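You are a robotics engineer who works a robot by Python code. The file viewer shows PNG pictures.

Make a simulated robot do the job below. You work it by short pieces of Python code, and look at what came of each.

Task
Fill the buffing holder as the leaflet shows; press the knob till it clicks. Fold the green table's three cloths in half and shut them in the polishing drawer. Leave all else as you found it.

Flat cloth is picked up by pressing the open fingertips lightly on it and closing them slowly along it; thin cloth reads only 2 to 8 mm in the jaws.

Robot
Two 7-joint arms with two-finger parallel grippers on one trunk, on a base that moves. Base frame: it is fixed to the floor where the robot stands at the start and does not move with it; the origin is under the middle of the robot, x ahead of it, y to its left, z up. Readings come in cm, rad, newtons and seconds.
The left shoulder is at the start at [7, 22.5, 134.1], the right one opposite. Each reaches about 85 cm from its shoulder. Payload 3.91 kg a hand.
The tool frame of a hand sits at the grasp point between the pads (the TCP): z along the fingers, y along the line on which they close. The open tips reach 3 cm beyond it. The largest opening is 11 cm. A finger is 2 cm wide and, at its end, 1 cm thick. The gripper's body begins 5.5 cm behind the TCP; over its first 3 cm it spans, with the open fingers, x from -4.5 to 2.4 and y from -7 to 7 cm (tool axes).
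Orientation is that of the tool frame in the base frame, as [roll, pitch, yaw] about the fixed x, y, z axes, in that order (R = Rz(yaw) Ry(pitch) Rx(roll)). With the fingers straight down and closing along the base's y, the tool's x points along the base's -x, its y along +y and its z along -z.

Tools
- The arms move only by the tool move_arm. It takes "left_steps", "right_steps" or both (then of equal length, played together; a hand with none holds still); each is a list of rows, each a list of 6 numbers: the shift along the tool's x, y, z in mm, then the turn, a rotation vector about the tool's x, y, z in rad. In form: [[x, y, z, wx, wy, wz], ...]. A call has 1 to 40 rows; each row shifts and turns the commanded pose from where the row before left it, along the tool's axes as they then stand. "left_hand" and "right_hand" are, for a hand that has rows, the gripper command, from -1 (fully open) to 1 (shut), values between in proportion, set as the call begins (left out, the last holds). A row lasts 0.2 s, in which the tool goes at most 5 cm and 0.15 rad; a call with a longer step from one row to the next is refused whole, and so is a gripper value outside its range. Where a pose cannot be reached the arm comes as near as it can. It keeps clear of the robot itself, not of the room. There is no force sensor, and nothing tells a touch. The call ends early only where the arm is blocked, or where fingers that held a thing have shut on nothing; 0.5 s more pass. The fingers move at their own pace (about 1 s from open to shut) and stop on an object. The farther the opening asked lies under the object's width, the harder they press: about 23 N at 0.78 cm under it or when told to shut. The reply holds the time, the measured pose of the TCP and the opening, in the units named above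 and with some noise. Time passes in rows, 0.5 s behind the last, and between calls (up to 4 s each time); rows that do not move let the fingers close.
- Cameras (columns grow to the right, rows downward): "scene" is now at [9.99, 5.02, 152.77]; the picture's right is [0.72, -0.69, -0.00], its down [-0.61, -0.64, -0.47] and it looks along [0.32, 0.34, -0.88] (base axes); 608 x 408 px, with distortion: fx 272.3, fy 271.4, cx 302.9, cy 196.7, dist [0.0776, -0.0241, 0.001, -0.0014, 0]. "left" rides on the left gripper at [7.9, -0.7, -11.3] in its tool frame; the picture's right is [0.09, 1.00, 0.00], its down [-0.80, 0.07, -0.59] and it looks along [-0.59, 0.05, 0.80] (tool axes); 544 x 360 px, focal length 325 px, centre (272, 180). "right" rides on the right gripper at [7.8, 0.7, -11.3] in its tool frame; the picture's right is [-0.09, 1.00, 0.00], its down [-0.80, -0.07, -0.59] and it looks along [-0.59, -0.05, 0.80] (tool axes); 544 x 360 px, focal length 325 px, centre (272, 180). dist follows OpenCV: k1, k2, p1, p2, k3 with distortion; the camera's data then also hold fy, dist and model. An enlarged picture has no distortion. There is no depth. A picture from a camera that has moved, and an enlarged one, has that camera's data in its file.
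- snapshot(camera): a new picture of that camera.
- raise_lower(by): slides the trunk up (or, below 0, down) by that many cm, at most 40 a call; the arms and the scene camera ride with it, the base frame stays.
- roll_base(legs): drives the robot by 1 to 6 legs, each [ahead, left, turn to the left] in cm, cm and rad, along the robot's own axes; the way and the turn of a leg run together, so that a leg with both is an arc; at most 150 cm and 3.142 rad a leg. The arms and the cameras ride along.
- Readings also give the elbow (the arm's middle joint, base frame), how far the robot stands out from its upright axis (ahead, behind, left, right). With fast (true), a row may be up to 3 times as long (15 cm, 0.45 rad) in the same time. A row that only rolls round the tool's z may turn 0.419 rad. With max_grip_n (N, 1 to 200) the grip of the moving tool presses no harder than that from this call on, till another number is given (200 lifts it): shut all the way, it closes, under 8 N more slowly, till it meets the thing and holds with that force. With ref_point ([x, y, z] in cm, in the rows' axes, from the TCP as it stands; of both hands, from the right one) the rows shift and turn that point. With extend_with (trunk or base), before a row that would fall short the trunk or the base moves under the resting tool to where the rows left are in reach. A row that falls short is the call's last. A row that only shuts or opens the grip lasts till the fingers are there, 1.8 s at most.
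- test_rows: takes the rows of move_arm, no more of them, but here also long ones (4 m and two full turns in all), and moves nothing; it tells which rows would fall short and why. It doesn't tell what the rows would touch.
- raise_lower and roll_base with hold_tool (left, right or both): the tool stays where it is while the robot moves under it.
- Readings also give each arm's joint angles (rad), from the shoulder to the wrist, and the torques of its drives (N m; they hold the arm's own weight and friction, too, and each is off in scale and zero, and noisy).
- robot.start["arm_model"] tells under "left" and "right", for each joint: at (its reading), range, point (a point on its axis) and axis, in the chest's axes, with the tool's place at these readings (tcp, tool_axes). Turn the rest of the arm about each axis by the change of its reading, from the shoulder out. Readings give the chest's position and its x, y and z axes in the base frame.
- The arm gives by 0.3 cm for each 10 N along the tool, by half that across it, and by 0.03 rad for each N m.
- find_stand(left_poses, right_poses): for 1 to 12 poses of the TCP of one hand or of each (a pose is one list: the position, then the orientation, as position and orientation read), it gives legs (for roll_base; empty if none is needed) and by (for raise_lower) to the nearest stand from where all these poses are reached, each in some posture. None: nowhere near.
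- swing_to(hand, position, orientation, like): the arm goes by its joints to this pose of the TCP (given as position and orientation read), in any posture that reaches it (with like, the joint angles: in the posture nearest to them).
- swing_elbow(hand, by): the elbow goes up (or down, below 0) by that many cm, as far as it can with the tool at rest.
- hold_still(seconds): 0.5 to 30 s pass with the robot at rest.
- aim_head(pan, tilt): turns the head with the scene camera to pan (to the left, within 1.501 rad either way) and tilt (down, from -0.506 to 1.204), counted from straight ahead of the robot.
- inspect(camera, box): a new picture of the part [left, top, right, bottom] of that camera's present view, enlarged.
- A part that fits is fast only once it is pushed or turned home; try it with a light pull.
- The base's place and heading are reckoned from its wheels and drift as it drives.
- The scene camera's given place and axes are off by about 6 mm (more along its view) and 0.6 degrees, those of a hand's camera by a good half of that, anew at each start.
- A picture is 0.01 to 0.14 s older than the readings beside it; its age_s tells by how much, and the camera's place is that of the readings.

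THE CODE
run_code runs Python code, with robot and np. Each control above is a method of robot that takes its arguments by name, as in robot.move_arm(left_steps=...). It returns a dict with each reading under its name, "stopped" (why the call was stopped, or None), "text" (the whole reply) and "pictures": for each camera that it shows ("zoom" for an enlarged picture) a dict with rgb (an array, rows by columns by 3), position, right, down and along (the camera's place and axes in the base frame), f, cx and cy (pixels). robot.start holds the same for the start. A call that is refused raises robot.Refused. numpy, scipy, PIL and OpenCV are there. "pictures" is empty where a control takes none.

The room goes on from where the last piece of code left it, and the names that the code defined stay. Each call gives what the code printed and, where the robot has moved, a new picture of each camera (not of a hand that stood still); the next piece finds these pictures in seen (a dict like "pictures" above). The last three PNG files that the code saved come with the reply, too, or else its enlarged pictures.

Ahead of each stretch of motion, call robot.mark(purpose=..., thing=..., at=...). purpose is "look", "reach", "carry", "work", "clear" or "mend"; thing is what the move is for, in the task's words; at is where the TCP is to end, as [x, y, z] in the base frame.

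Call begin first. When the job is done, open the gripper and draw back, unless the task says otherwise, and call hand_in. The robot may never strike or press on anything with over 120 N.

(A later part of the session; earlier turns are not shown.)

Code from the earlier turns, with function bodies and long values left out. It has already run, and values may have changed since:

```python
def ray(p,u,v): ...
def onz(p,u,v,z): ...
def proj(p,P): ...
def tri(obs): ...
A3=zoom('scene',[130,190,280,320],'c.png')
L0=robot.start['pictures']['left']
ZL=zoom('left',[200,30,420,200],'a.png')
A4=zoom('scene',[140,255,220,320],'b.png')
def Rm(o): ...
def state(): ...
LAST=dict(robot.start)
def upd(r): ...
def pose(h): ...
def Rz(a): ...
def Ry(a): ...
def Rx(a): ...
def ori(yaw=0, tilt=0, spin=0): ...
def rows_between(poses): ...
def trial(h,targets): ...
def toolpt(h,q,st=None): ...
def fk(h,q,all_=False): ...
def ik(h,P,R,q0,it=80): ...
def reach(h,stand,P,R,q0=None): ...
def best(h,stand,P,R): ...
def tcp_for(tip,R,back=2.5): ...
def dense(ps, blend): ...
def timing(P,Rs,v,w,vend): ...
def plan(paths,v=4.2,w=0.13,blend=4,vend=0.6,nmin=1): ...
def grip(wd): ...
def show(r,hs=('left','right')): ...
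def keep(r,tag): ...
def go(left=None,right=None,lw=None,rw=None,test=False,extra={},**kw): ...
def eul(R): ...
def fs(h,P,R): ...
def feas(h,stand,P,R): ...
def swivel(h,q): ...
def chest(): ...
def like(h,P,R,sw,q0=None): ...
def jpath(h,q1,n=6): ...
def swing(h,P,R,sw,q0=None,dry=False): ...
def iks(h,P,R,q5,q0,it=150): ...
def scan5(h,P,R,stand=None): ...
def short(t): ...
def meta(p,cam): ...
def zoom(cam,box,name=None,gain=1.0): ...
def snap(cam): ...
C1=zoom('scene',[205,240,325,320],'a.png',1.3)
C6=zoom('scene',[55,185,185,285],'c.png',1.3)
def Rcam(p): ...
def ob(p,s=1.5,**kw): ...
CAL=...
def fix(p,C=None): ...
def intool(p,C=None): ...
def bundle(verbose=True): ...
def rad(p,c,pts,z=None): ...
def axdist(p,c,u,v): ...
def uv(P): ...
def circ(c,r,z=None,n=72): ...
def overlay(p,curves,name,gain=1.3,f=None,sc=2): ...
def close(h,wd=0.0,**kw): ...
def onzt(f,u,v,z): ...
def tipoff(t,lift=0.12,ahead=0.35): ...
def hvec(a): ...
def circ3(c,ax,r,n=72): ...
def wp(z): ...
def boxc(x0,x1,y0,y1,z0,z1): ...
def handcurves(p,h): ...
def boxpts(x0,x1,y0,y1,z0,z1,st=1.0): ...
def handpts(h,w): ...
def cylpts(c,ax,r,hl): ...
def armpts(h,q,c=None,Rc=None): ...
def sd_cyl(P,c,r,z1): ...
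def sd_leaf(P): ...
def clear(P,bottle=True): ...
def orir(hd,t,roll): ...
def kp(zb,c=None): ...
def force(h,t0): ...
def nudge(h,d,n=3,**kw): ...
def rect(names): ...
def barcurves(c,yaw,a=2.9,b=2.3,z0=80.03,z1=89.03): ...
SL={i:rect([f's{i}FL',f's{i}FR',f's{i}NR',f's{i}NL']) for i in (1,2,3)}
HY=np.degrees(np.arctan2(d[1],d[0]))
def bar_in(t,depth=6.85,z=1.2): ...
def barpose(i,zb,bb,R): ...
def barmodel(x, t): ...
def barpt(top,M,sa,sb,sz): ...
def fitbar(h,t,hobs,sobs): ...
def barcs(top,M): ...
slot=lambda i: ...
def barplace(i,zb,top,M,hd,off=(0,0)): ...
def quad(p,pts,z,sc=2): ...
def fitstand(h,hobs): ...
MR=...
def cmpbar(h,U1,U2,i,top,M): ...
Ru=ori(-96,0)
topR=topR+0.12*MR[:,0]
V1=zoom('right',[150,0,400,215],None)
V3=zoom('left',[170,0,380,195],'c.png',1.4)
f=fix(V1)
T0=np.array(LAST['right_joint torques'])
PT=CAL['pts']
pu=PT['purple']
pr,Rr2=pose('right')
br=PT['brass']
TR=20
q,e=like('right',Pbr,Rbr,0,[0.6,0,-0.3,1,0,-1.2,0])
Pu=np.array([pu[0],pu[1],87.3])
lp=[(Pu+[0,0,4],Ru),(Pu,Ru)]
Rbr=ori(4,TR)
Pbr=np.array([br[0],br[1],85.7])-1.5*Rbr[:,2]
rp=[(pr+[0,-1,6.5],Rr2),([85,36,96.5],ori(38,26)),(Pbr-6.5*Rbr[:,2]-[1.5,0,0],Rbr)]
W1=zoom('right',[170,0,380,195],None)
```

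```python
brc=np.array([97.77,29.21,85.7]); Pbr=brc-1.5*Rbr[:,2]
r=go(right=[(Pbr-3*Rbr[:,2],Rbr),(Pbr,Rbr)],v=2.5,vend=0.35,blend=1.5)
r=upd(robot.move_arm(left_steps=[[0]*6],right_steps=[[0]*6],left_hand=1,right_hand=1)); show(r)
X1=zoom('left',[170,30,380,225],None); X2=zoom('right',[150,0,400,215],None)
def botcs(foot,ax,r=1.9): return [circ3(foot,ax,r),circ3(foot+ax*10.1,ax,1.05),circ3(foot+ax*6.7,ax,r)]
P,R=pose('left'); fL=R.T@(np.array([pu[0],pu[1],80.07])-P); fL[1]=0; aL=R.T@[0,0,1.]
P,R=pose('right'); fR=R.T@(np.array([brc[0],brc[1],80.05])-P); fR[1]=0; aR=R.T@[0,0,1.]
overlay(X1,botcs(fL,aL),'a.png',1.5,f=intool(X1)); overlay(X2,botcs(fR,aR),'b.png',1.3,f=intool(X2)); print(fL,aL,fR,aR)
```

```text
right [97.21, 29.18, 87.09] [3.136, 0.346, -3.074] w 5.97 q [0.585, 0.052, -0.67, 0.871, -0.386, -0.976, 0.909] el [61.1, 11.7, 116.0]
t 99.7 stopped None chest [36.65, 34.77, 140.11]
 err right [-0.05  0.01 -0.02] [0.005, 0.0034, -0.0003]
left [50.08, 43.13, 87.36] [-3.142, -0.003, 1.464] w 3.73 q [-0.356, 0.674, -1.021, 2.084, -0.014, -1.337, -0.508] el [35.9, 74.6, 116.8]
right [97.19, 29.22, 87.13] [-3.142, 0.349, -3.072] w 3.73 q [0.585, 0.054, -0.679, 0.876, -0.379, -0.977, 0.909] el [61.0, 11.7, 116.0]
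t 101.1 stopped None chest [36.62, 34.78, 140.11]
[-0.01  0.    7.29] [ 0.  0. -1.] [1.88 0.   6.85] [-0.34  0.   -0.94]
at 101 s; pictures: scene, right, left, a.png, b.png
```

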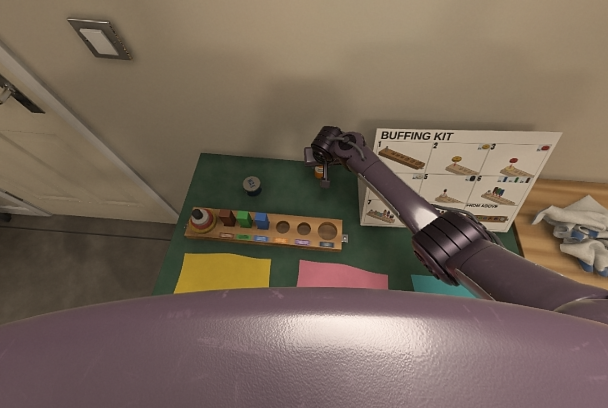

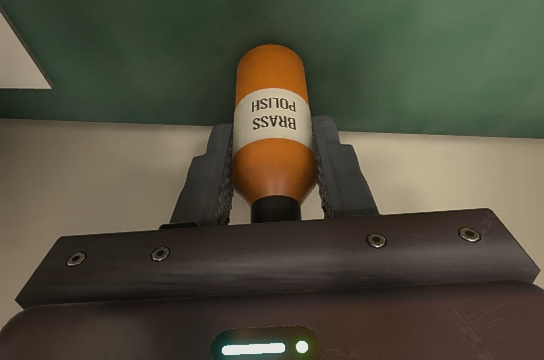

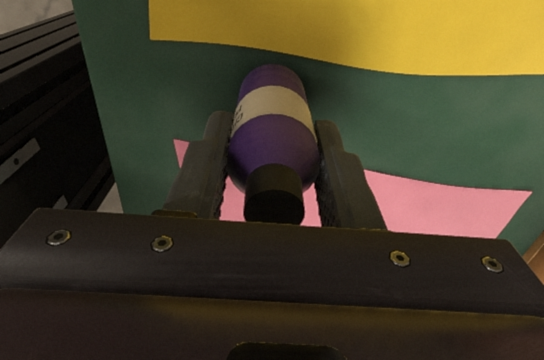

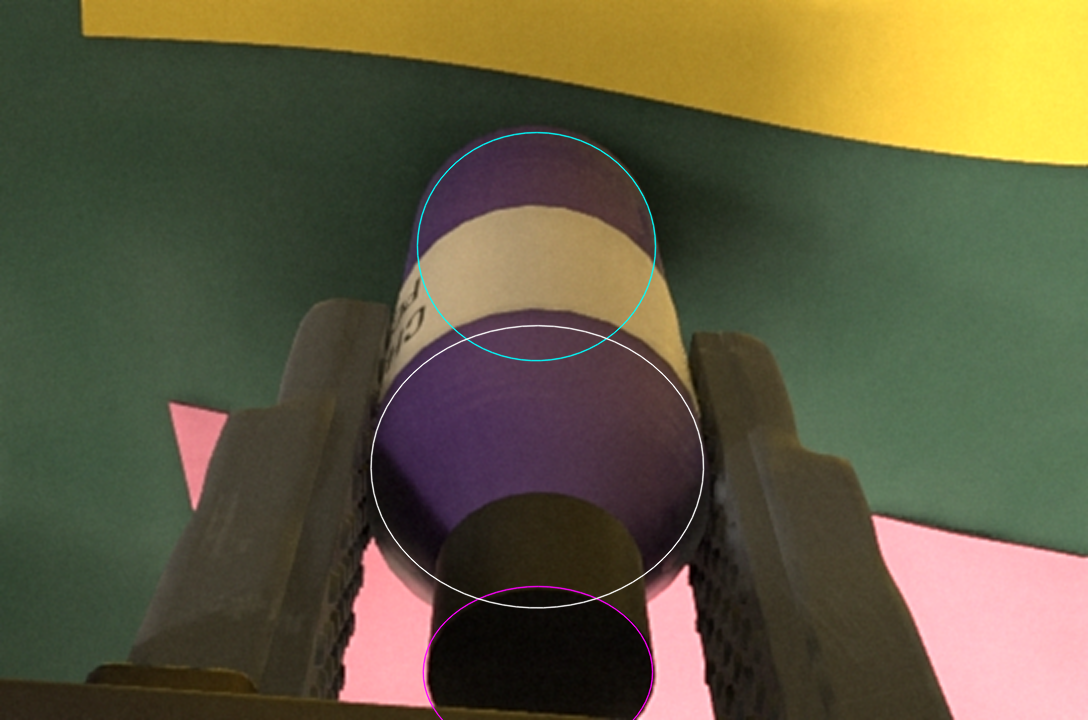

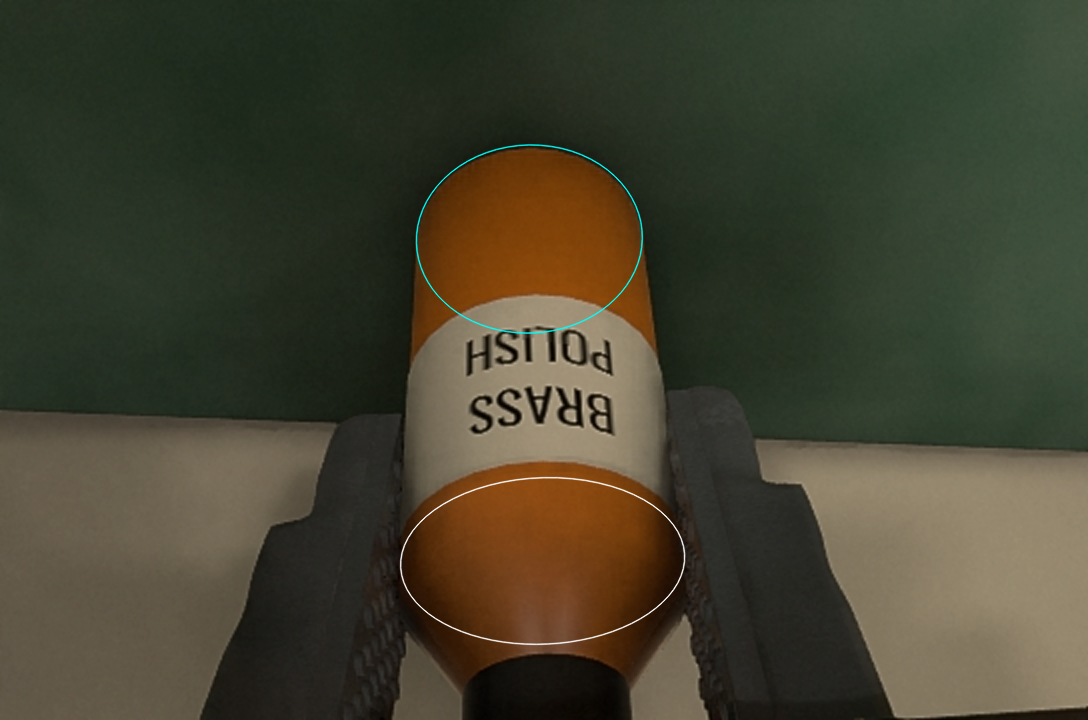

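```python
fL=fL+[0.09,0,0]; fR=fR+[-0.03,0,0]
def place(c,zb,foot,R,off=(0,0)): return np.array([c[0]+off[0],c[1]+off[1],zb])-R@foot,R
Rh4=ori(76,TR); Hh=place(PT['h4'],84.7,fR,Rh4)
rp=[(Pbr+[-2,0,5.5],Rbr),([83,33,93.5],ori(45,TR)),(Hh[0]+[0.3,-2,0.5],ori(72,TR)),Hh]
go(right=rp+[place(PT['h4'],80.9,fR,Rh4)],test=True,blend=3)
robot.mark(purpose='carry',thing='brass polish',at=list(map(float,Hh[0]-[0,0,3.8])))
r=go(right=rp,blend=3)
Y1=zoom('right',[150,0,400,215],None); Y2=zoom('scene',[235,175,335,245],None)
def cmpbot(h,Y1,Y2,hn,foot,ax,rh=2.04,r=1.9,H=10.1,rc=1.05):
    P,R=pose(h); print('foot',P+R@foot,'hole',PT[hn])
    cs=[circ3(foot,ax,r),circ3(foot+ax*H,ax,rc)]
    overlay(Y1,cs+[(circ(PT[k],2.85 if k=='h6' else 2.04)-P)@R for k in('h4','h5','h6')],'a.png',1.5,f=intool(Y1))
    overlay(Y2,[c@R.T+P for c in cs]+[circ(PT[k],2.85 if k=='h6' else 2.04) for k in('h4','h5','h6')],'b.png',1.6)
cmpbot('right',Y1,Y2,'h4',fR,aR)
```

```text
rows 14 every row is in reach
right [77.38, 40.26, 91.82] [3.136, 0.353, -1.813] w 3.73 q [0.326, 0.127, -0.702, 1.44, -1.133, -0.998, 0.508] el [54.2, 9.6, 112.3]
t 104.2 stopped None chest [36.56, 34.79, 140.15]
 err right [ 0.03 -0.07  0.05] [0.0051, 0.0041, 0.0041]
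foot [77.49 40.88 84.75] hole [77.5  40.92 83.16]
at 104 s; pictures: scene, right, a.png, b.png
```

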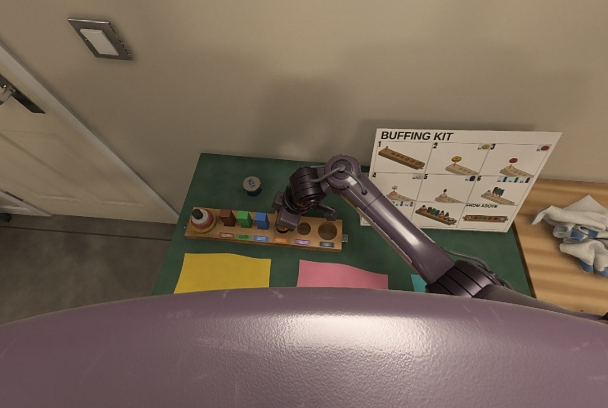

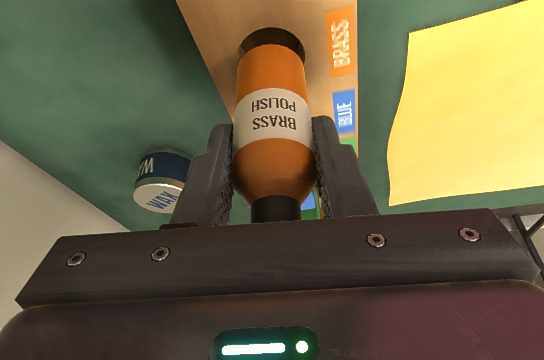

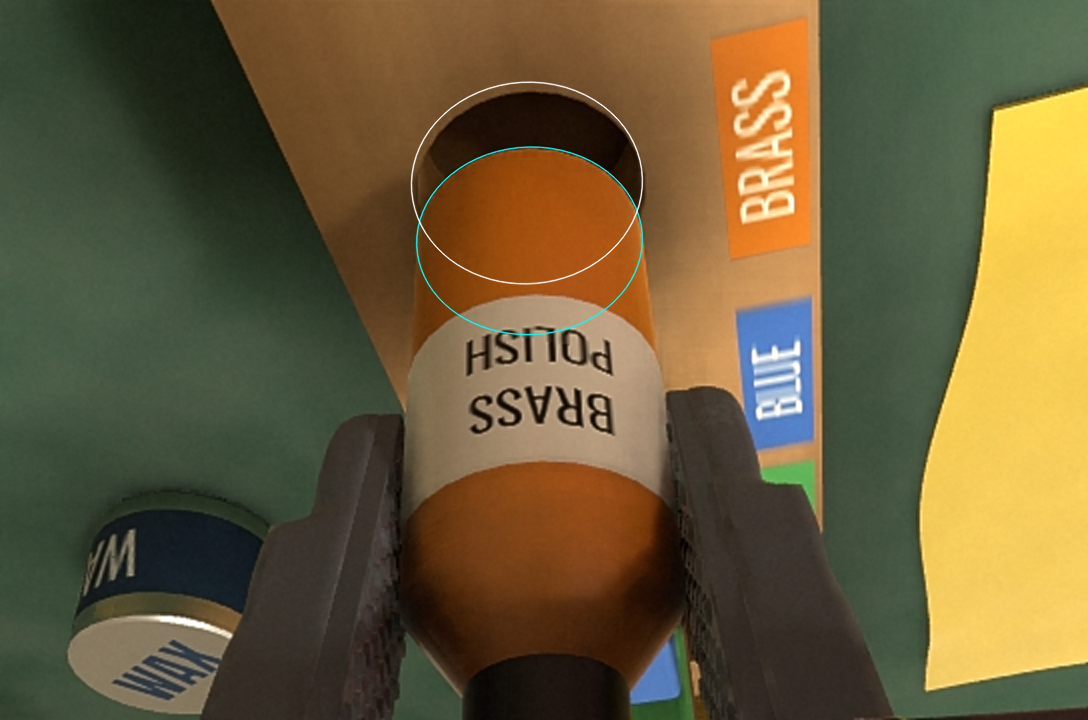

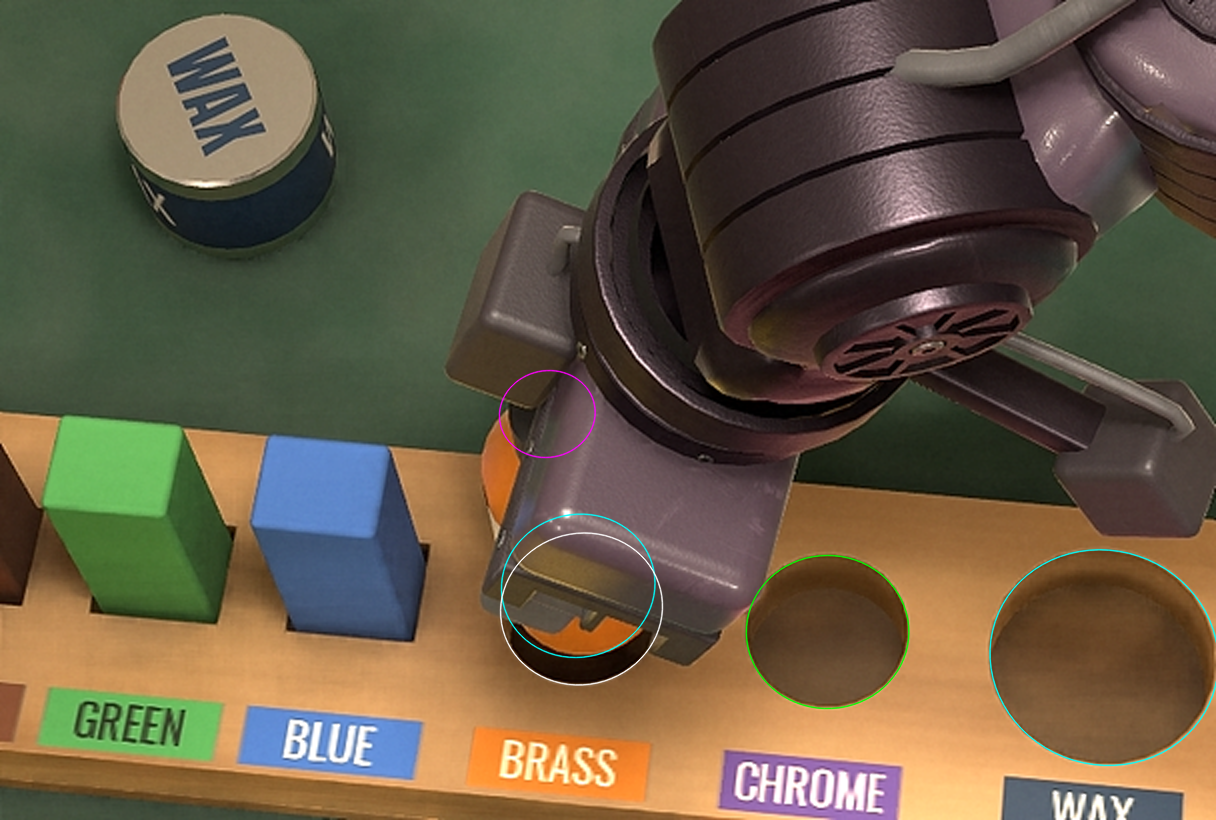

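```python
T0=np.array(LAST['right_joint torques']); off=(-0.05,0.13)
r=go(right=[place(PT['h4'],83.8,fR,Rh4,off),place(PT['h4'],81.0,fR,Rh4,off)],v=0.8,vend=0.25,blend=0.2)
print('F',force('right',T0))
wx=PT['wax']; print(wx)
def clear2(P,purple=False):
    o=clear(P,False)
    o['bars']=min(sd_cyl(P,SL[i][0],1.9,89.7).min() for i in (1,2,3))
    o['brass']=min(sd_cyl(P,PT['h4'],1.95,88.8).min(),sd_cyl(P,PT['h4'],1.1,90.9).min())
    if purple: o['purple']=min(sd_cyl(P,PT['h5'],1.95,88.8).min(),sd_cyl(P,PT['h5'],1.1,90.9).min())
    return {k:round(float(v),1) for k,v in o.items()}
for hd,t in ((50,20),(60,20),(60,25),(70,25)):
    R=ori(hd,t); a,b=tipoff(t,0,0.4); Pwx=np.array([wx[0],wx[1],82.85+b])-a*hvec(hd)
    pr=pose('right')[0]
    print(hd,t,Pwx,clear2(handpts('right',7.4)@R.T+Pwx))
    go(right=[(pr+[0,-0.3,7],Rh4),(Pwx+[-3,-4,9],R),(Pwx+[0,0,3],R),(Pwx,R)],test=True,blend=3)
```

```text
right [77.34, 40.46, 88.1] [-3.142, 0.349, -1.819] w 3.73 q [0.33, 0.15, -0.787, 1.354, -0.948, -0.927, 0.391] el [54.2, 9.0, 112.4]
t 105.7 stopped None chest [36.55, 34.78, 140.15]
 err right [0.04 0.   0.03] [0.0, 0.0004, -0.0037]
F [0.19 0.4  0.01]
[91.67 51.09 84.29]
50 20 [91.37 50.73 85.96] {'wall': 8.4, 'leaf': 22.6, 'bars': 4.2, 'brass': 3.3}
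rows 10 right hand would fall short: row 8, 9, 10 (row 8: the arm would meet the robot's body; short by 2.0 cm and 0.0 rad; the last pose is in reach with the trunk moved by -10.0 cm; with extend_with the robot looks for a place from which the rows are in reach)
60 20 [91.43 50.68 85.96] {'wall': 8.1, 'leaf': 21.0, 'bars': 4.6, 'brass': 4.7}
rows 10 right hand would fall short: row 8, 9, 10 (row 8: the arm would meet the robot's body; short by 2.6 cm and 0.0 rad; the last pose is in reach with the trunk moved by -15.0 cm; with extend_with the robot looks for a place from which the rows are in reach)
60 25 [91.3  50.45 85.95] {'wall': 8.2, 'leaf': 20.1, 'bars': 4.4, 'brass': 4.1}
rows 10 right hand would fall short: row 8, 9, 10 (row 8: the arm would meet the robot's body; short by 0.8 cm and 0.0 rad; the last pose is in reach with the trunk moved by -10.0 cm; with extend_with the robot looks for a place from which the rows are in reach)
70 25 [91.41 50.39 85.95] {'wall': 7.9, 'leaf': 19.0, 'bars': 4.9, 'brass': 6.2}
rows 10 right hand would fall short: row 8, 9, 10 (row 8: the arm would meet the robot's body; short by 1.2 cm and 0.0 rad; the last pose is in reach with the trunk moved by -10.0 cm; with extend_with the robot looks for a place from which the rows are in reach)
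at 106 s; pictures: scene, right
```

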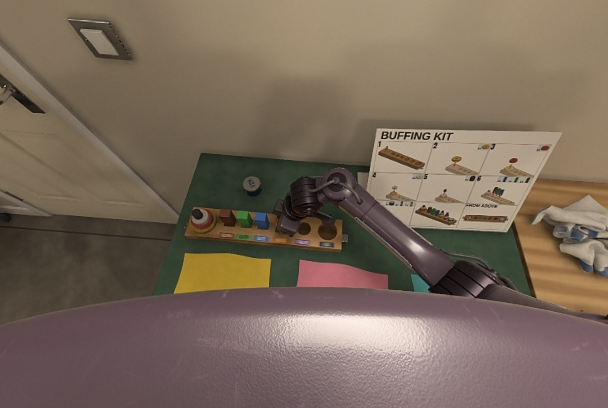

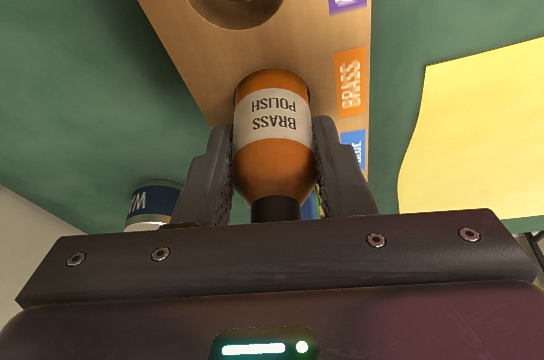

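```python
for hd,t in ((60,30),(65,33),(55,35),(65,38)):
    R=ori(hd,t); a,b=tipoff(t,0,0.35); Pwx=np.array([wx[0],wx[1],82.85+b])-a*hvec(hd)
    print(hd,t,Pwx,clear2(handpts('right',7.4)@R.T+Pwx))
    pss=go(right=[(pr+[0,-0.3,7],Rh4),(Pwx+[-2.5,-3.5,9],R),(Pwx+[0,0,3],R),(Pwx,R)],test=True,blend=3)
    print([min(v for k,v in clear2(handpts('right',7.4)@R_.T+p).items()) for p,R_ in pss['right']])
```

```text
60 30 [91.19 50.26 85.9 ] {'wall': 8.3, 'leaf': 19.2, 'bars': 4.1, 'brass': 3.4}
rows 10 every row is in reach
[1.7, 1.7, 2.0, 1.5, 2.1, 3.2, 5.0, 4.8, 4.3, 3.8, 3.4]
65 33 [91.19 50.07 85.87] {'wall': 8.2, 'leaf': 18.1, 'bars': 4.0, 'brass': 4.4}
rows 10 every row is in reach
[1.7, 1.7, 2.0, 1.5, 2.1, 3.2, 4.9, 4.8, 4.7, 4.3, 4.0]
55 35 [90.97 50.09 85.84] {'wall': 8.4, 'leaf': 19.3, 'bars': 3.3, 'brass': 1.8}
rows 10 every row is in reach
[1.7, 1.7, 2.2, 1.6, 2.1, 3.0, 4.8, 4.1, 2.6, 2.0, 1.8]
65 38 [91.08 49.84 85.79] {'wall': 8.3, 'leaf': 17.4, 'bars': 3.6, 'brass': 4.4}
rows 10 every row is in reach
[1.7, 1.7, 2.0, 1.5, 2.1, 3.1, 4.9, 4.7, 4.3, 3.8, 3.6]
at 106 s; pictures: scene
```

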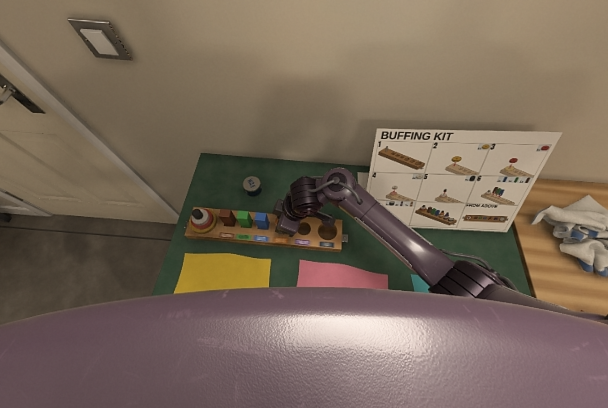

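```python
TX=32; Rx_=ori(65,TX); a,b=tipoff(TX,0,0.35); Pwx=np.array([wx[0],wx[1],82.85+b])-a*hvec(65)
robot.mark(purpose='clear',thing='brass polish',at=list(map(float,pr+[0,-0.3,7.5])))
r=close('right',7.4)
robot.mark(purpose='reach',thing='wax tin',at=list(map(float,Pwx)))
r=go(right=[(pr+[0,-0.3,7.8],Rh4),(Pwx+[-3,-4,9.5],Rx_),(Pwx+[0,0,3.5]-1.5*hvec(65),Rx_)],blend=3)
Z1=zoom('right',[150,0,400,215],None); Z2=zoom('scene',[225,150,325,220],'b.png',1.4)
overlay(Z1,[circ(wx,2.7),circ(wx,2.7,80.08)],'a.png',1.3)
```

```text
right [77.34, 40.43, 88.14] [3.14, 0.349, -1.819] w 7.42 q [0.33, 0.148, -0.785, 1.356, -0.953, -0.927, 0.393] el [54.2, 9.1, 112.4]
t 106.7 stopped None chest [36.54, 34.78, 140.15]
right [90.59, 48.8, 89.41] [-3.14, 0.56, -2.002] w 7.42 q [0.62, -0.134, -0.759, 0.77, -0.637, -0.63, 0.218] el [61.5, 17.5, 117.0]
t 109.0 stopped None chest [36.62, 34.83, 140.15]
 err right [0.01 0.04 0.03] [0.0008, -0.0019, 0.0043]
at 109 s; pictures: scene, right, b.png, a.png
```

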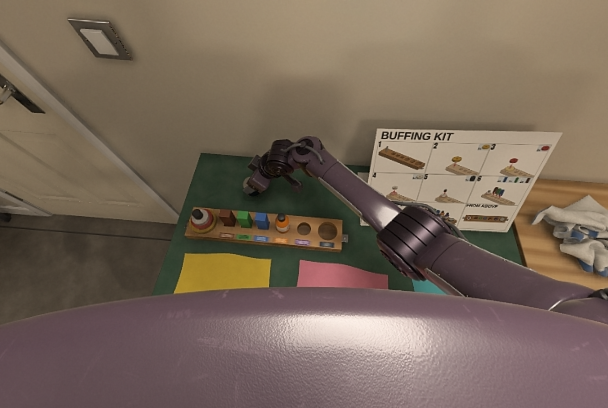

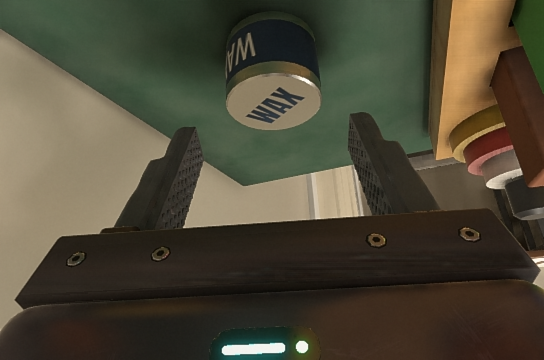

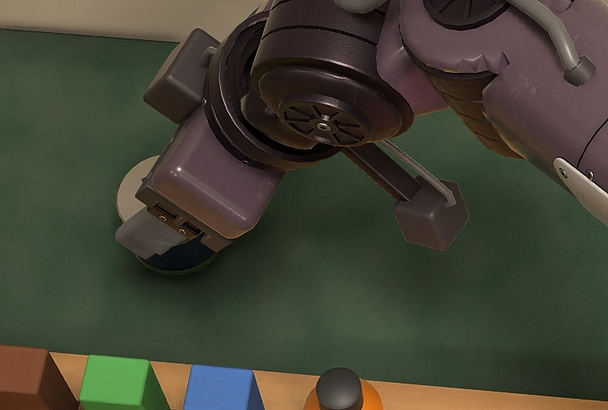

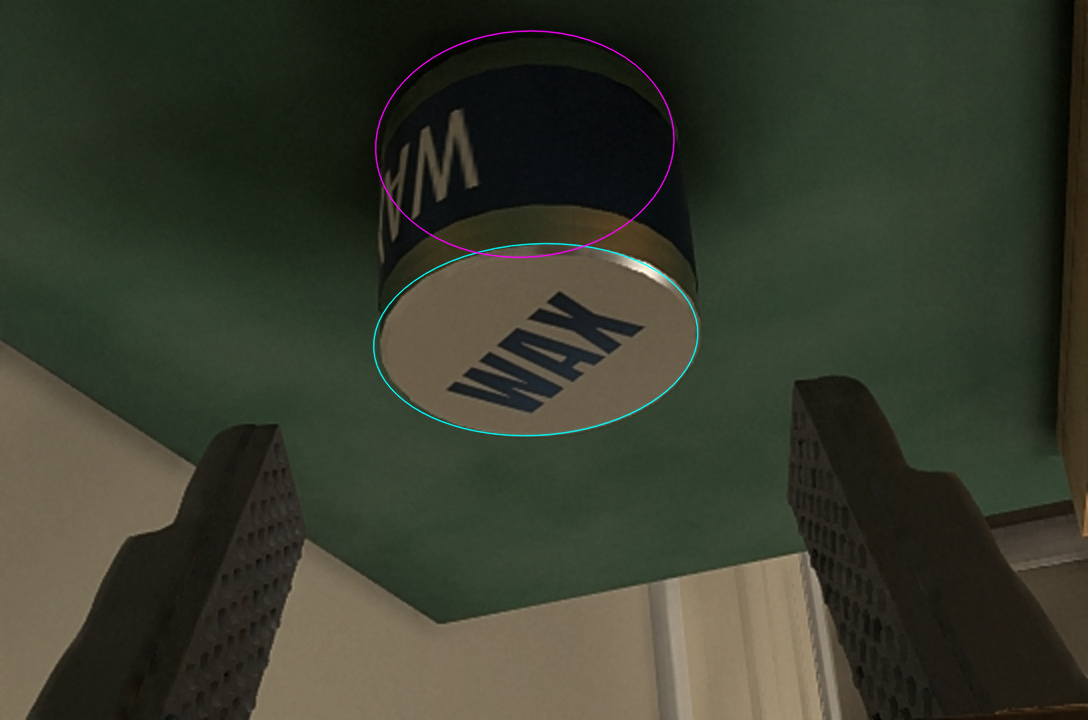

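```python
Pwx=Pwx+[-0.03,0.05,0]
r=go(right=[(Pwx+[0,0,1.5],Rx_),(Pwx,Rx_)],v=2.0,vend=0.35,blend=1)
r=close('right')
Z3=zoom('right',[150,0,400,215],None)
P,R=pose('right'); fW=R.T@(np.array([wx[0]-0.03,wx[1]+0.05,80.1])-P); fW[1]=0; aW=R.T@[0,0,1.]; print(fW,aW)
overlay(Z3,[circ3(fW,aW,2.7),circ3(fW+4.2*aW,aW,2.7)],'a.png',1.3,f=intool(Z3))
Rh6=ori(62,TX); Hh=place(PT['h6'],84.7,fW,Rh6)
rp=[(Pwx+[0,-1,5.5],Rx_),([87,32,92],ori(62,TX)),(Hh[0]+[2,0.3,0.6],Rh6),Hh]
pss=go(right=rp+[place(PT['h6'],80.9,fW,Rh6)],test=True,blend=3)
print([min(v for k,v in clear2(np.vstack([handpts('right',5.4),circ3(fW,aW,2.7)])@R_.T+p).items()) for p,R_ in pss['right']])
```

```text
right [91.24, 50.2, 85.84] [-3.14, 0.559, -2.012] w 7.42 q [0.901, -0.262, -1.473, 0.372, -0.581, -0.079, 0.789] el [65.6, 21.7, 122.6]
t 111.4 stopped None chest [36.63, 34.86, 140.09]
 err right [ 0.05  0.03 -0.04] [-0.0001, -0.0014, -0.0057]
right [91.19, 50.16, 85.87] [-3.135, 0.555, -2.009] w 5.28 q [0.899, -0.251, -1.473, 0.393, -0.581, -0.093, 0.791] el [65.7, 21.5, 122.5]
t 112.9 stopped None chest [36.65, 34.85, 140.09]
[2.13 0.   5.47] [-0.53 -0.01 -0.85]
rows 12 every row is in reach
[4.0, 4.5, 6.0, 6.0, 5.8, 5.6, 6.2, 5.6, 5.7, 6.5, 7.2, 6.3, 5.9]
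at 113 s; pictures: scene, right, a.png
```

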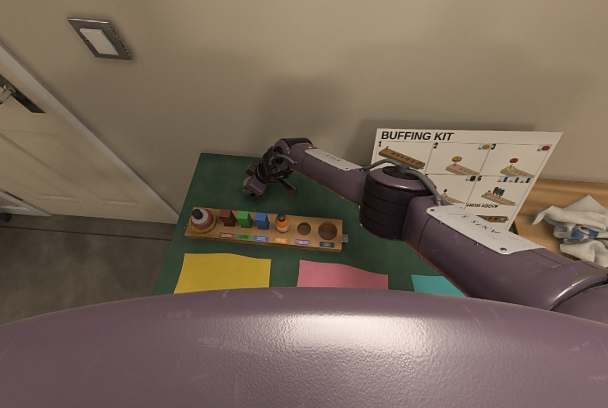

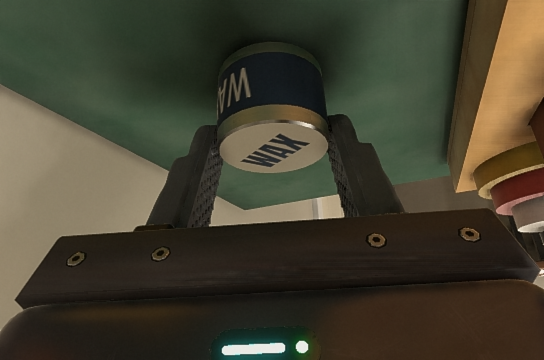

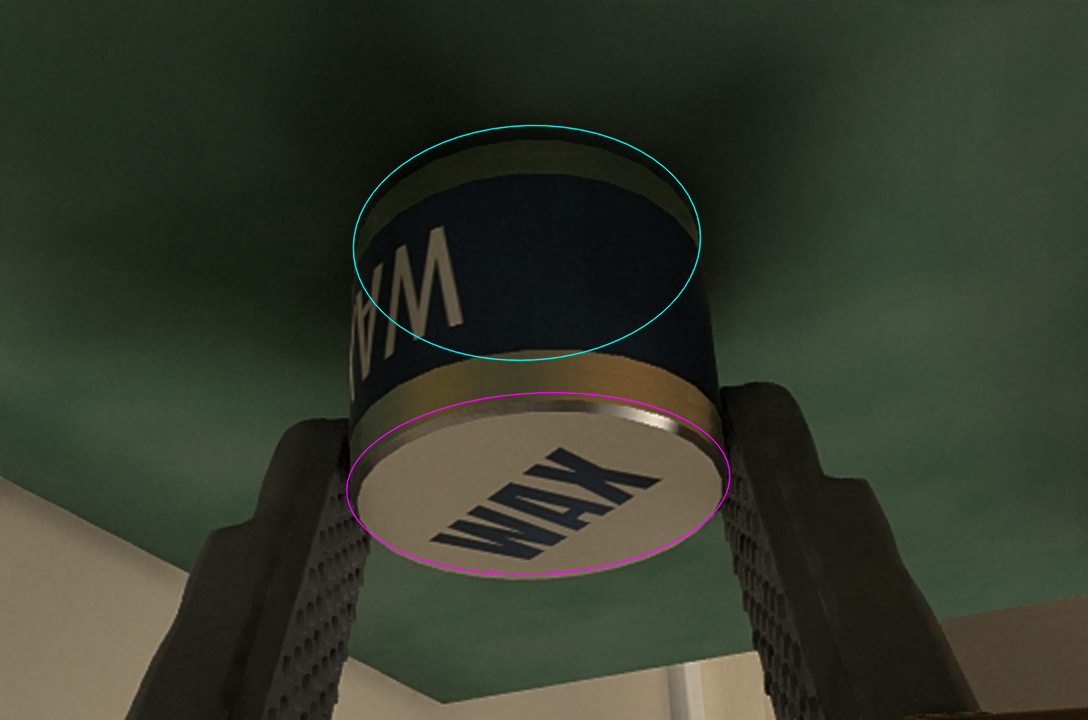

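```python
fW=fW+0.1*aW+0.05*(R.T@hvec(65))
Hh=place(PT['h6'],84.7,fW,Rh6); rp=[(Pwx+[0,-1,5.5],Rx_),([87,32,92],ori(62,TX)),(Hh[0]+[2,0.3,0.6],Rh6),Hh]
robot.mark(purpose='carry',thing='wax tin',at=list(map(float,Hh[0]-[0,0,3.8])))
r=go(right=rp,blend=3)
Y1=zoom('right',[150,0,400,215],None); Y2=zoom('scene',[270,185,370,255],None)
cmpbot('right',Y1,Y2,'h6',fW,aW,r=2.68,H=4.2,rc=2.68)
```

```text
right [75.72, 26.82, 90.27] [3.135, 0.557, -2.058] w 5.28 q [0.688, 0.859, -1.471, 1.798, -0.494, -0.375, 0.927] el [56.6, -9.3, 123.9]
t 116.2 stopped None chest [36.55, 34.66, 140.12]
 err right [ 0.1   0.02 -0.1 ] [0.0013, 0.0056, 0.005]
foot [76.22 27.84 84.6 ] hole [76.16 27.81 83.16]
at 116 s; pictures: scene, right, a.png, b.png
```

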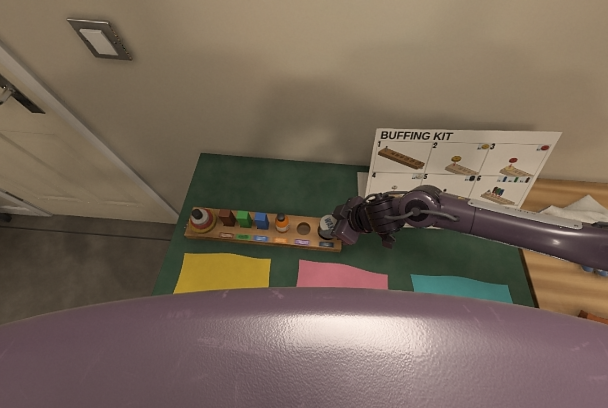

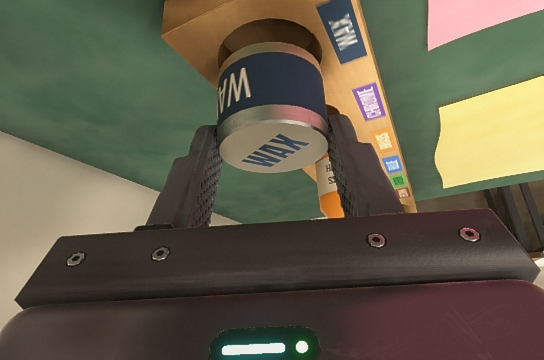

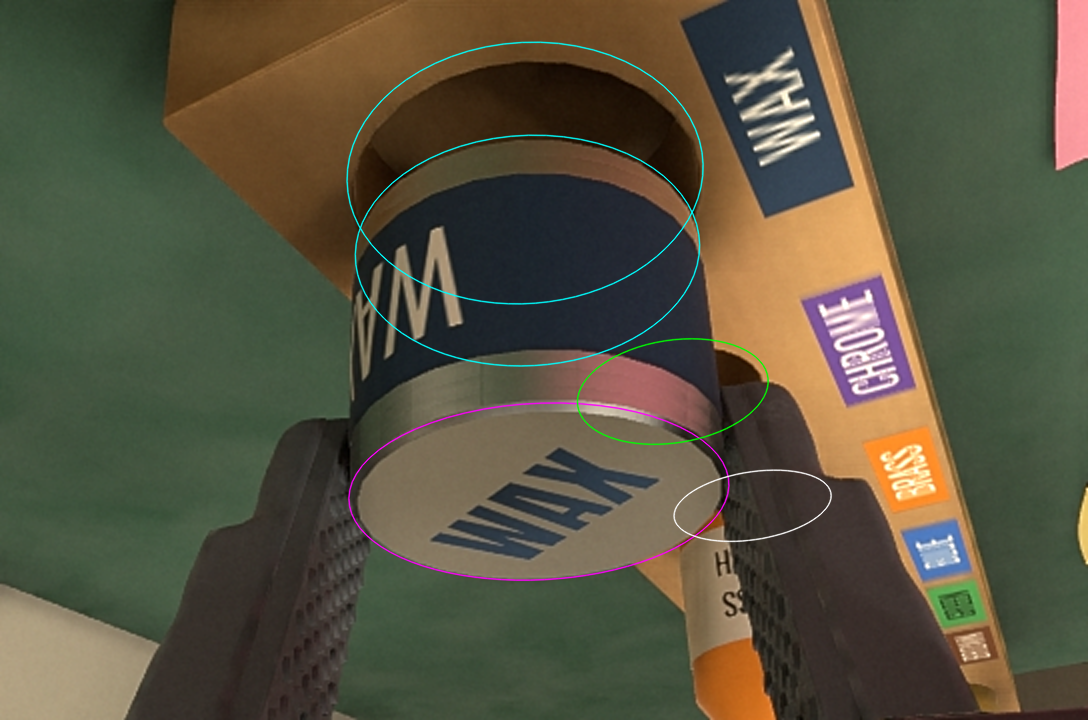

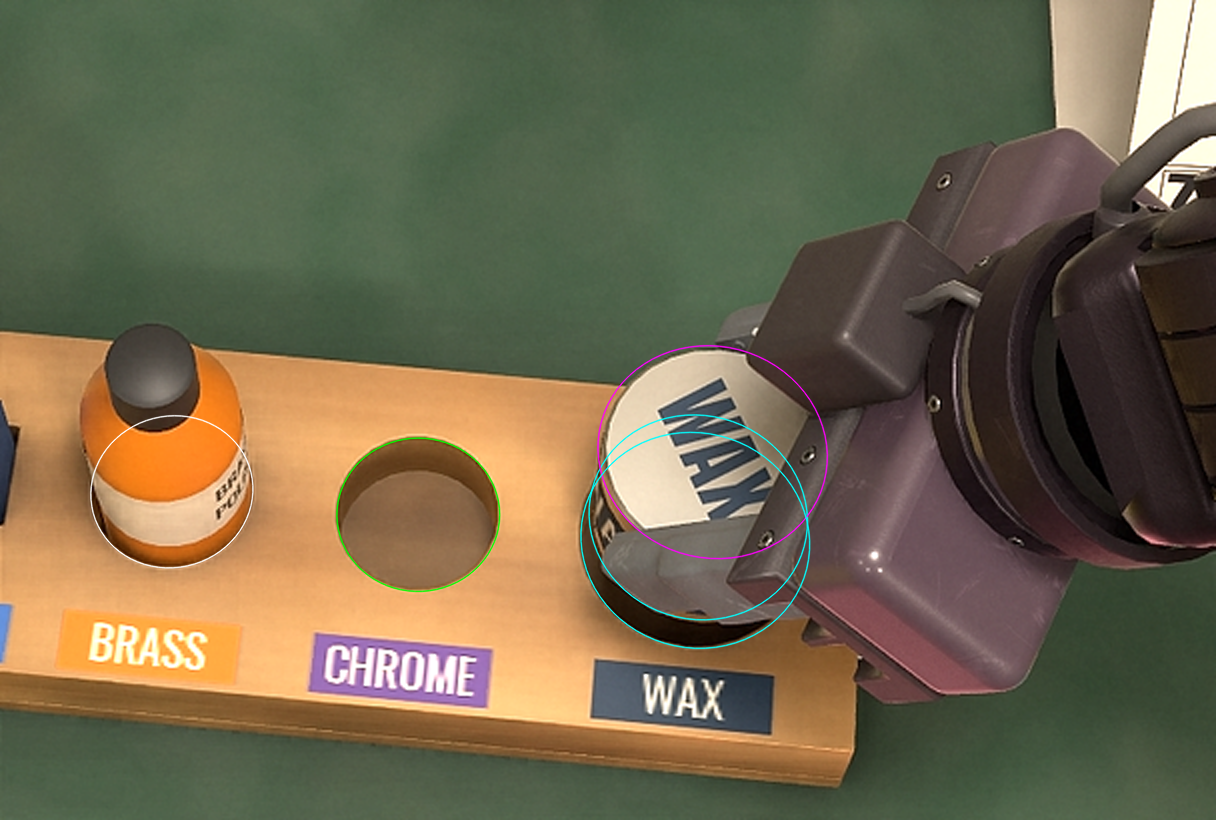

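```python
T0=np.array(LAST['right_joint torques']); off=(0.0,0.15)
r=go(right=[place(PT['h6'],83.9,fW,Rh6,off),place(PT['h6'],81.05,fW,Rh6,off)],v=0.8,vend=0.25,blend=0.2)
print('F',force('right',T0))
pr=pose('right')[0]; pl=pose('left')[0]
rp=[(pr+[-0.5,-1,5],Rh6),([72,0,96],ori(15,20))]
for hd in (-96,-80):
    Rh5=ori(hd,0); Hh=place(PT['h5'],84.7,fL,Rh5)
    lp=[(pl+[0.5,-0.3,5.5],Ru),([68,34.5,93],Rh5),Hh]
    go(left=lp+[place(PT['h5'],80.9,fL,Rh5)],right=rp,test=True,blend=3)
scan5('left',*Hh)
```

```text
right [75.57, 26.92, 86.72] [-3.142, 0.56, -2.063] w 5.28 q [0.637, 0.806, -1.496, 1.693, -0.405, -0.351, 0.855] el [56.4, -8.2, 122.4]
t 117.5 stopped None chest [36.56, 34.66, 140.12]
 err right [-0.05 -0.03  0.  ] [0.0015, -0.0004, -0.0033]
F [-1.75 -0.77  1.21]
rows 11 every row is in reach
rows 11 every row is in reach
   [ 0.11 -0.12 -0.38  1.48 -0.9  -1.66 -0.11] 0.0 elbow(chest) [ 11.84  18.13 -29.26]
   [ 0.08 -0.09 -0.44  1.53 -0.6  -1.65 -0.35] 0.0 elbow(chest) [ 10.86  18.94 -29.52]
   [ 0.06 -0.06 -0.51  1.56 -0.3  -1.64 -0.58] 0.0 elbow(chest) [ 10.34  19.58 -29.66]
   [ 0.06 -0.04 -0.58  1.57  0.   -1.64 -0.81] 0.0 elbow(chest) [ 10.3   20.01 -29.7 ]
   [ 0.08 -0.03 -0.65  1.56  0.3  -1.64 -1.04] 0.0 elbow(chest) [ 10.7   20.13 -29.66]
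   [ 0.11 -0.04 -0.72  1.53  0.6  -1.65 -1.27] 0.0 elbow(chest) [ 11.49  19.91 -29.52]
   [ 0.15 -0.06 -0.78  1.48  0.9  -1.66 -1.51] 0.0 elbow(chest) [ 12.62  19.32 -29.26]
at 118 s; pictures: scene, right
```

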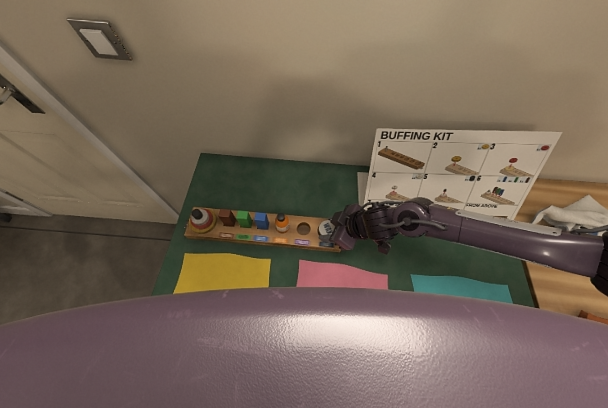

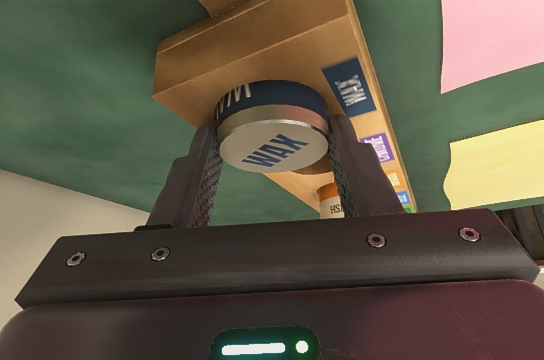

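```python
Rh5=ori(-96,0); Hh=place(PT['h5'],84.7,fL,Rh5)
lp=[(pl+[0.5,-0.3,5.5],Ru),([68,34.8,93],Rh5),Hh]
rp=[(pr+[-0.5,-1,5],Rh6),([72,6,95],ori(55,8))]
go(left=lp,right=rp,test=True,blend=3)
robot.mark(purpose='clear',thing='wax tin',at=[72,6,95])
r=close('right',6.6)
robot.mark(purpose='carry',thing='chrome polish',at=list(map(float,Hh[0]-[0,0,3.8])))
r=go(left=lp,right=rp,blend=3)
Y1=zoom('left',[150,0,400,215],None); Y2=zoom('scene',[255,185,355,255],None)
cmpbot('left',Y1,Y2,'h5',fL,aL)
```

```text
rows 10 every row is in reach
right [75.54, 26.9, 86.78] [-3.142, 0.56, -2.063] w 6.57 q [0.637, 0.806, -1.494, 1.695, -0.407, -0.351, 0.857] el [56.4, -8.2, 122.4]
t 118.3 stopped None chest [36.53, 34.64, 140.12]
left [76.87, 34.81, 91.99] [-3.142, -0.005, 1.464] w 3.73 q [0.052, -0.044, -0.545, 1.583, -0.178, -1.651, -0.949] el [46.6, 54.8, 110.3]
right [72.01, 5.89, 94.9] [3.142, 0.143, -2.182] w 6.57 q [0.798, 1.267, -1.381, 1.974, -0.981, -0.354, 1.143] el [51.1, -15.9, 132.8]
t 121.4 stopped None chest [36.68, 34.45, 140.06]
 err left [0.03 0.17 0.  ] [0.0049, -0.0009, -0.0021]
 err right [ 0.01 -0.11 -0.1 ] [0.0025, -0.0023, -0.0004]
foot [76.89 34.93 84.7 ] hole [76.85 34.72 83.16]
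at 121 s; pictures: scene, right, left, a.png, b.png
```

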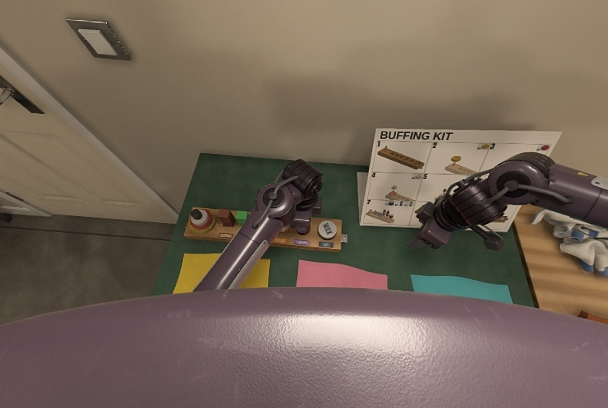

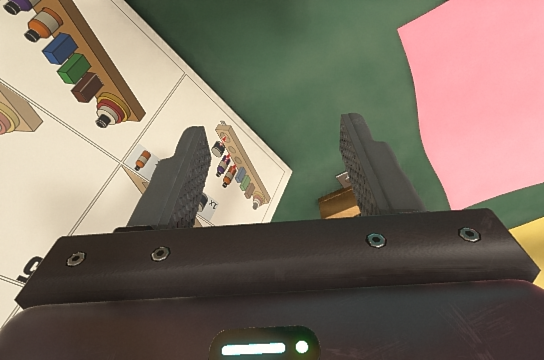

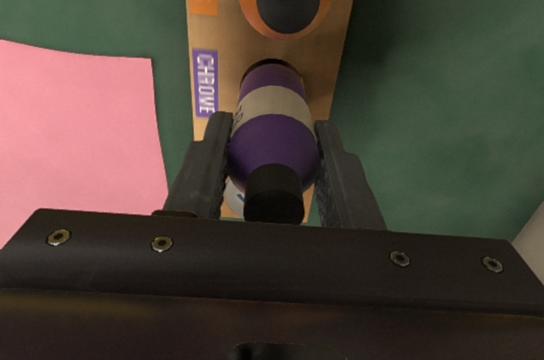

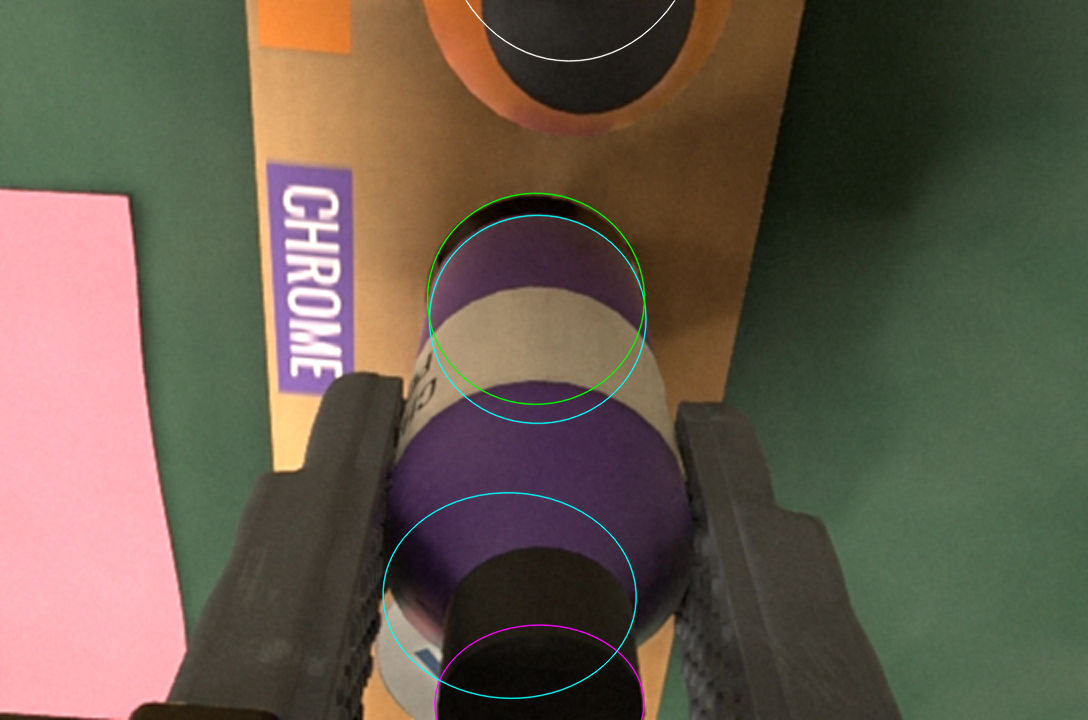

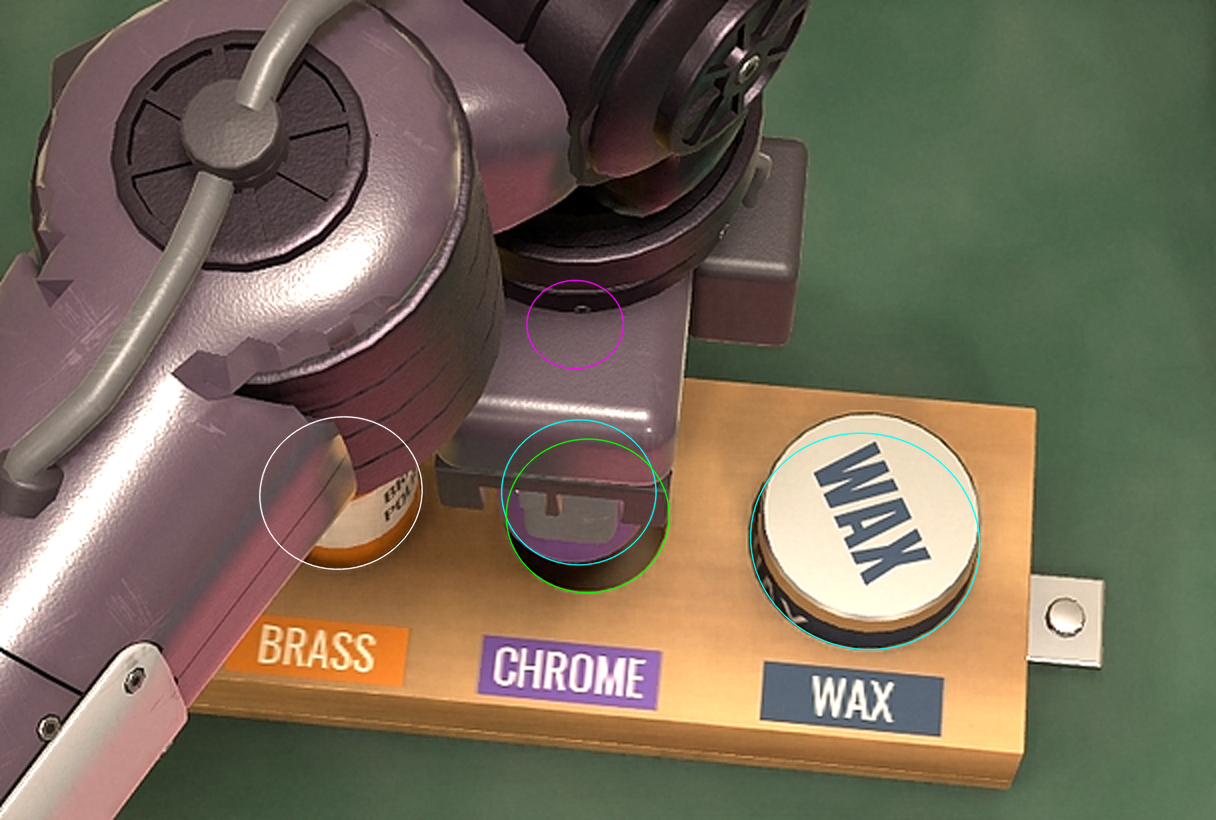

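```python
T0=np.array(LAST['left_joint torques']); off=(-0.04,-0.03)
r=go(left=[place(PT['h5'],83.8,fL,Rh5,off),place(PT['h5'],80.85,fL,Rh5,off)],v=0.8,vend=0.25,blend=0.2)
print('F',force('left',T0))
UA=np.radians(-5.9); EU=np.array([np.cos(UA),np.sin(UA),0]); EV=np.array([-np.sin(UA),np.cos(UA),0])
def uvz(P): return np.array([P@EU,P@EV,P[2]])
def W(u,v,z): return u*EU+v*EV+[0,0,z]
for n in ('root1','root2','pinkNL','pinkNR','pinkFL','pinkFR','yNL','yNR','yFL','yFR','tealNL','tealNR','tealFL','tealFR','hNL','hNR'): print(n,uvz(PT[n]))
print('bar',[uvz(tri([(fix(ZL),*a),(fix(A4),*b)])[0]) for a,b in (((118,58),(360,354)),((436,113),(110,288)))])
print('edge',uvz(onz(fix(C6),79,315,80.08)),uvz(onz(fix(C6),345,390,80.08)),uvz(onz(fix(C1),0,300,80.08)),uvz(onz(fix(C1),370,405,80.08)))
f=fix(L0)
def onu(f,a,b,u):
    o,d=ray(f,a,b); return uvz(o+d*(u-o@EU)/(d@EU))
print('front panel',onu(f,65,37,35.9),onu(f,508,123,35.9),onu(fix(C1),236,378,35.9),onu(fix(C1),245,409,35.9))
```

```text
left [76.76, 34.63, 88.16] [-3.14, 0.002, 1.464] w 3.73 q [0.061, -0.035, -0.557, 1.473, -0.176, -1.539, -0.939] el [46.9, 55.0, 110.3]
t 122.9 stopped None chest [36.68, 34.44, 140.06]
 err left [-0.04  0.02  0.02] [-0.0018, 0.0018, -0.0021]
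F [-1.7   2.05  1.6 ]
root1 [35.95 41.76 72.46]
root2 [35.9  55.76 72.45]
pinkNL [39.3  44.73 80.08]
pinkNR [37.68 19.79 80.08]
pinkFL [64.52 42.88 80.08]
pinkFR [62.82 17.91 80.08]
yNL [38.03 75.7  80.08]
yNR [38.62 50.69 80.08]
yFL [63.33 75.98 80.08]
yFR [63.85 51.01 80.09]
tealNL [38.55 11.8  80.08]
tealNR [ 38.63 -13.17  80.08]
tealFL [63.69 11.69 80.08]
tealFR [ 63.81 -13.37  80.08]
hNL [67.74 76.33 83.17]
hNR [67.93 31.4  83.16]
bar [array([32.6 , 41.83, 73.07]), array([32.2 , 54.63, 73.28])]
edge [34.66 80.81 80.08] [34.61 58.26 80.08] [34.7  36.14 80.08] [34.61 15.24 80.08]
front panel [35.9  24.75 66.61] [35.9  73.57 65.65] [35.9  24.08 73.65] [35.9  24.37 68.13]
at 123 s; pictures: scene, left
```

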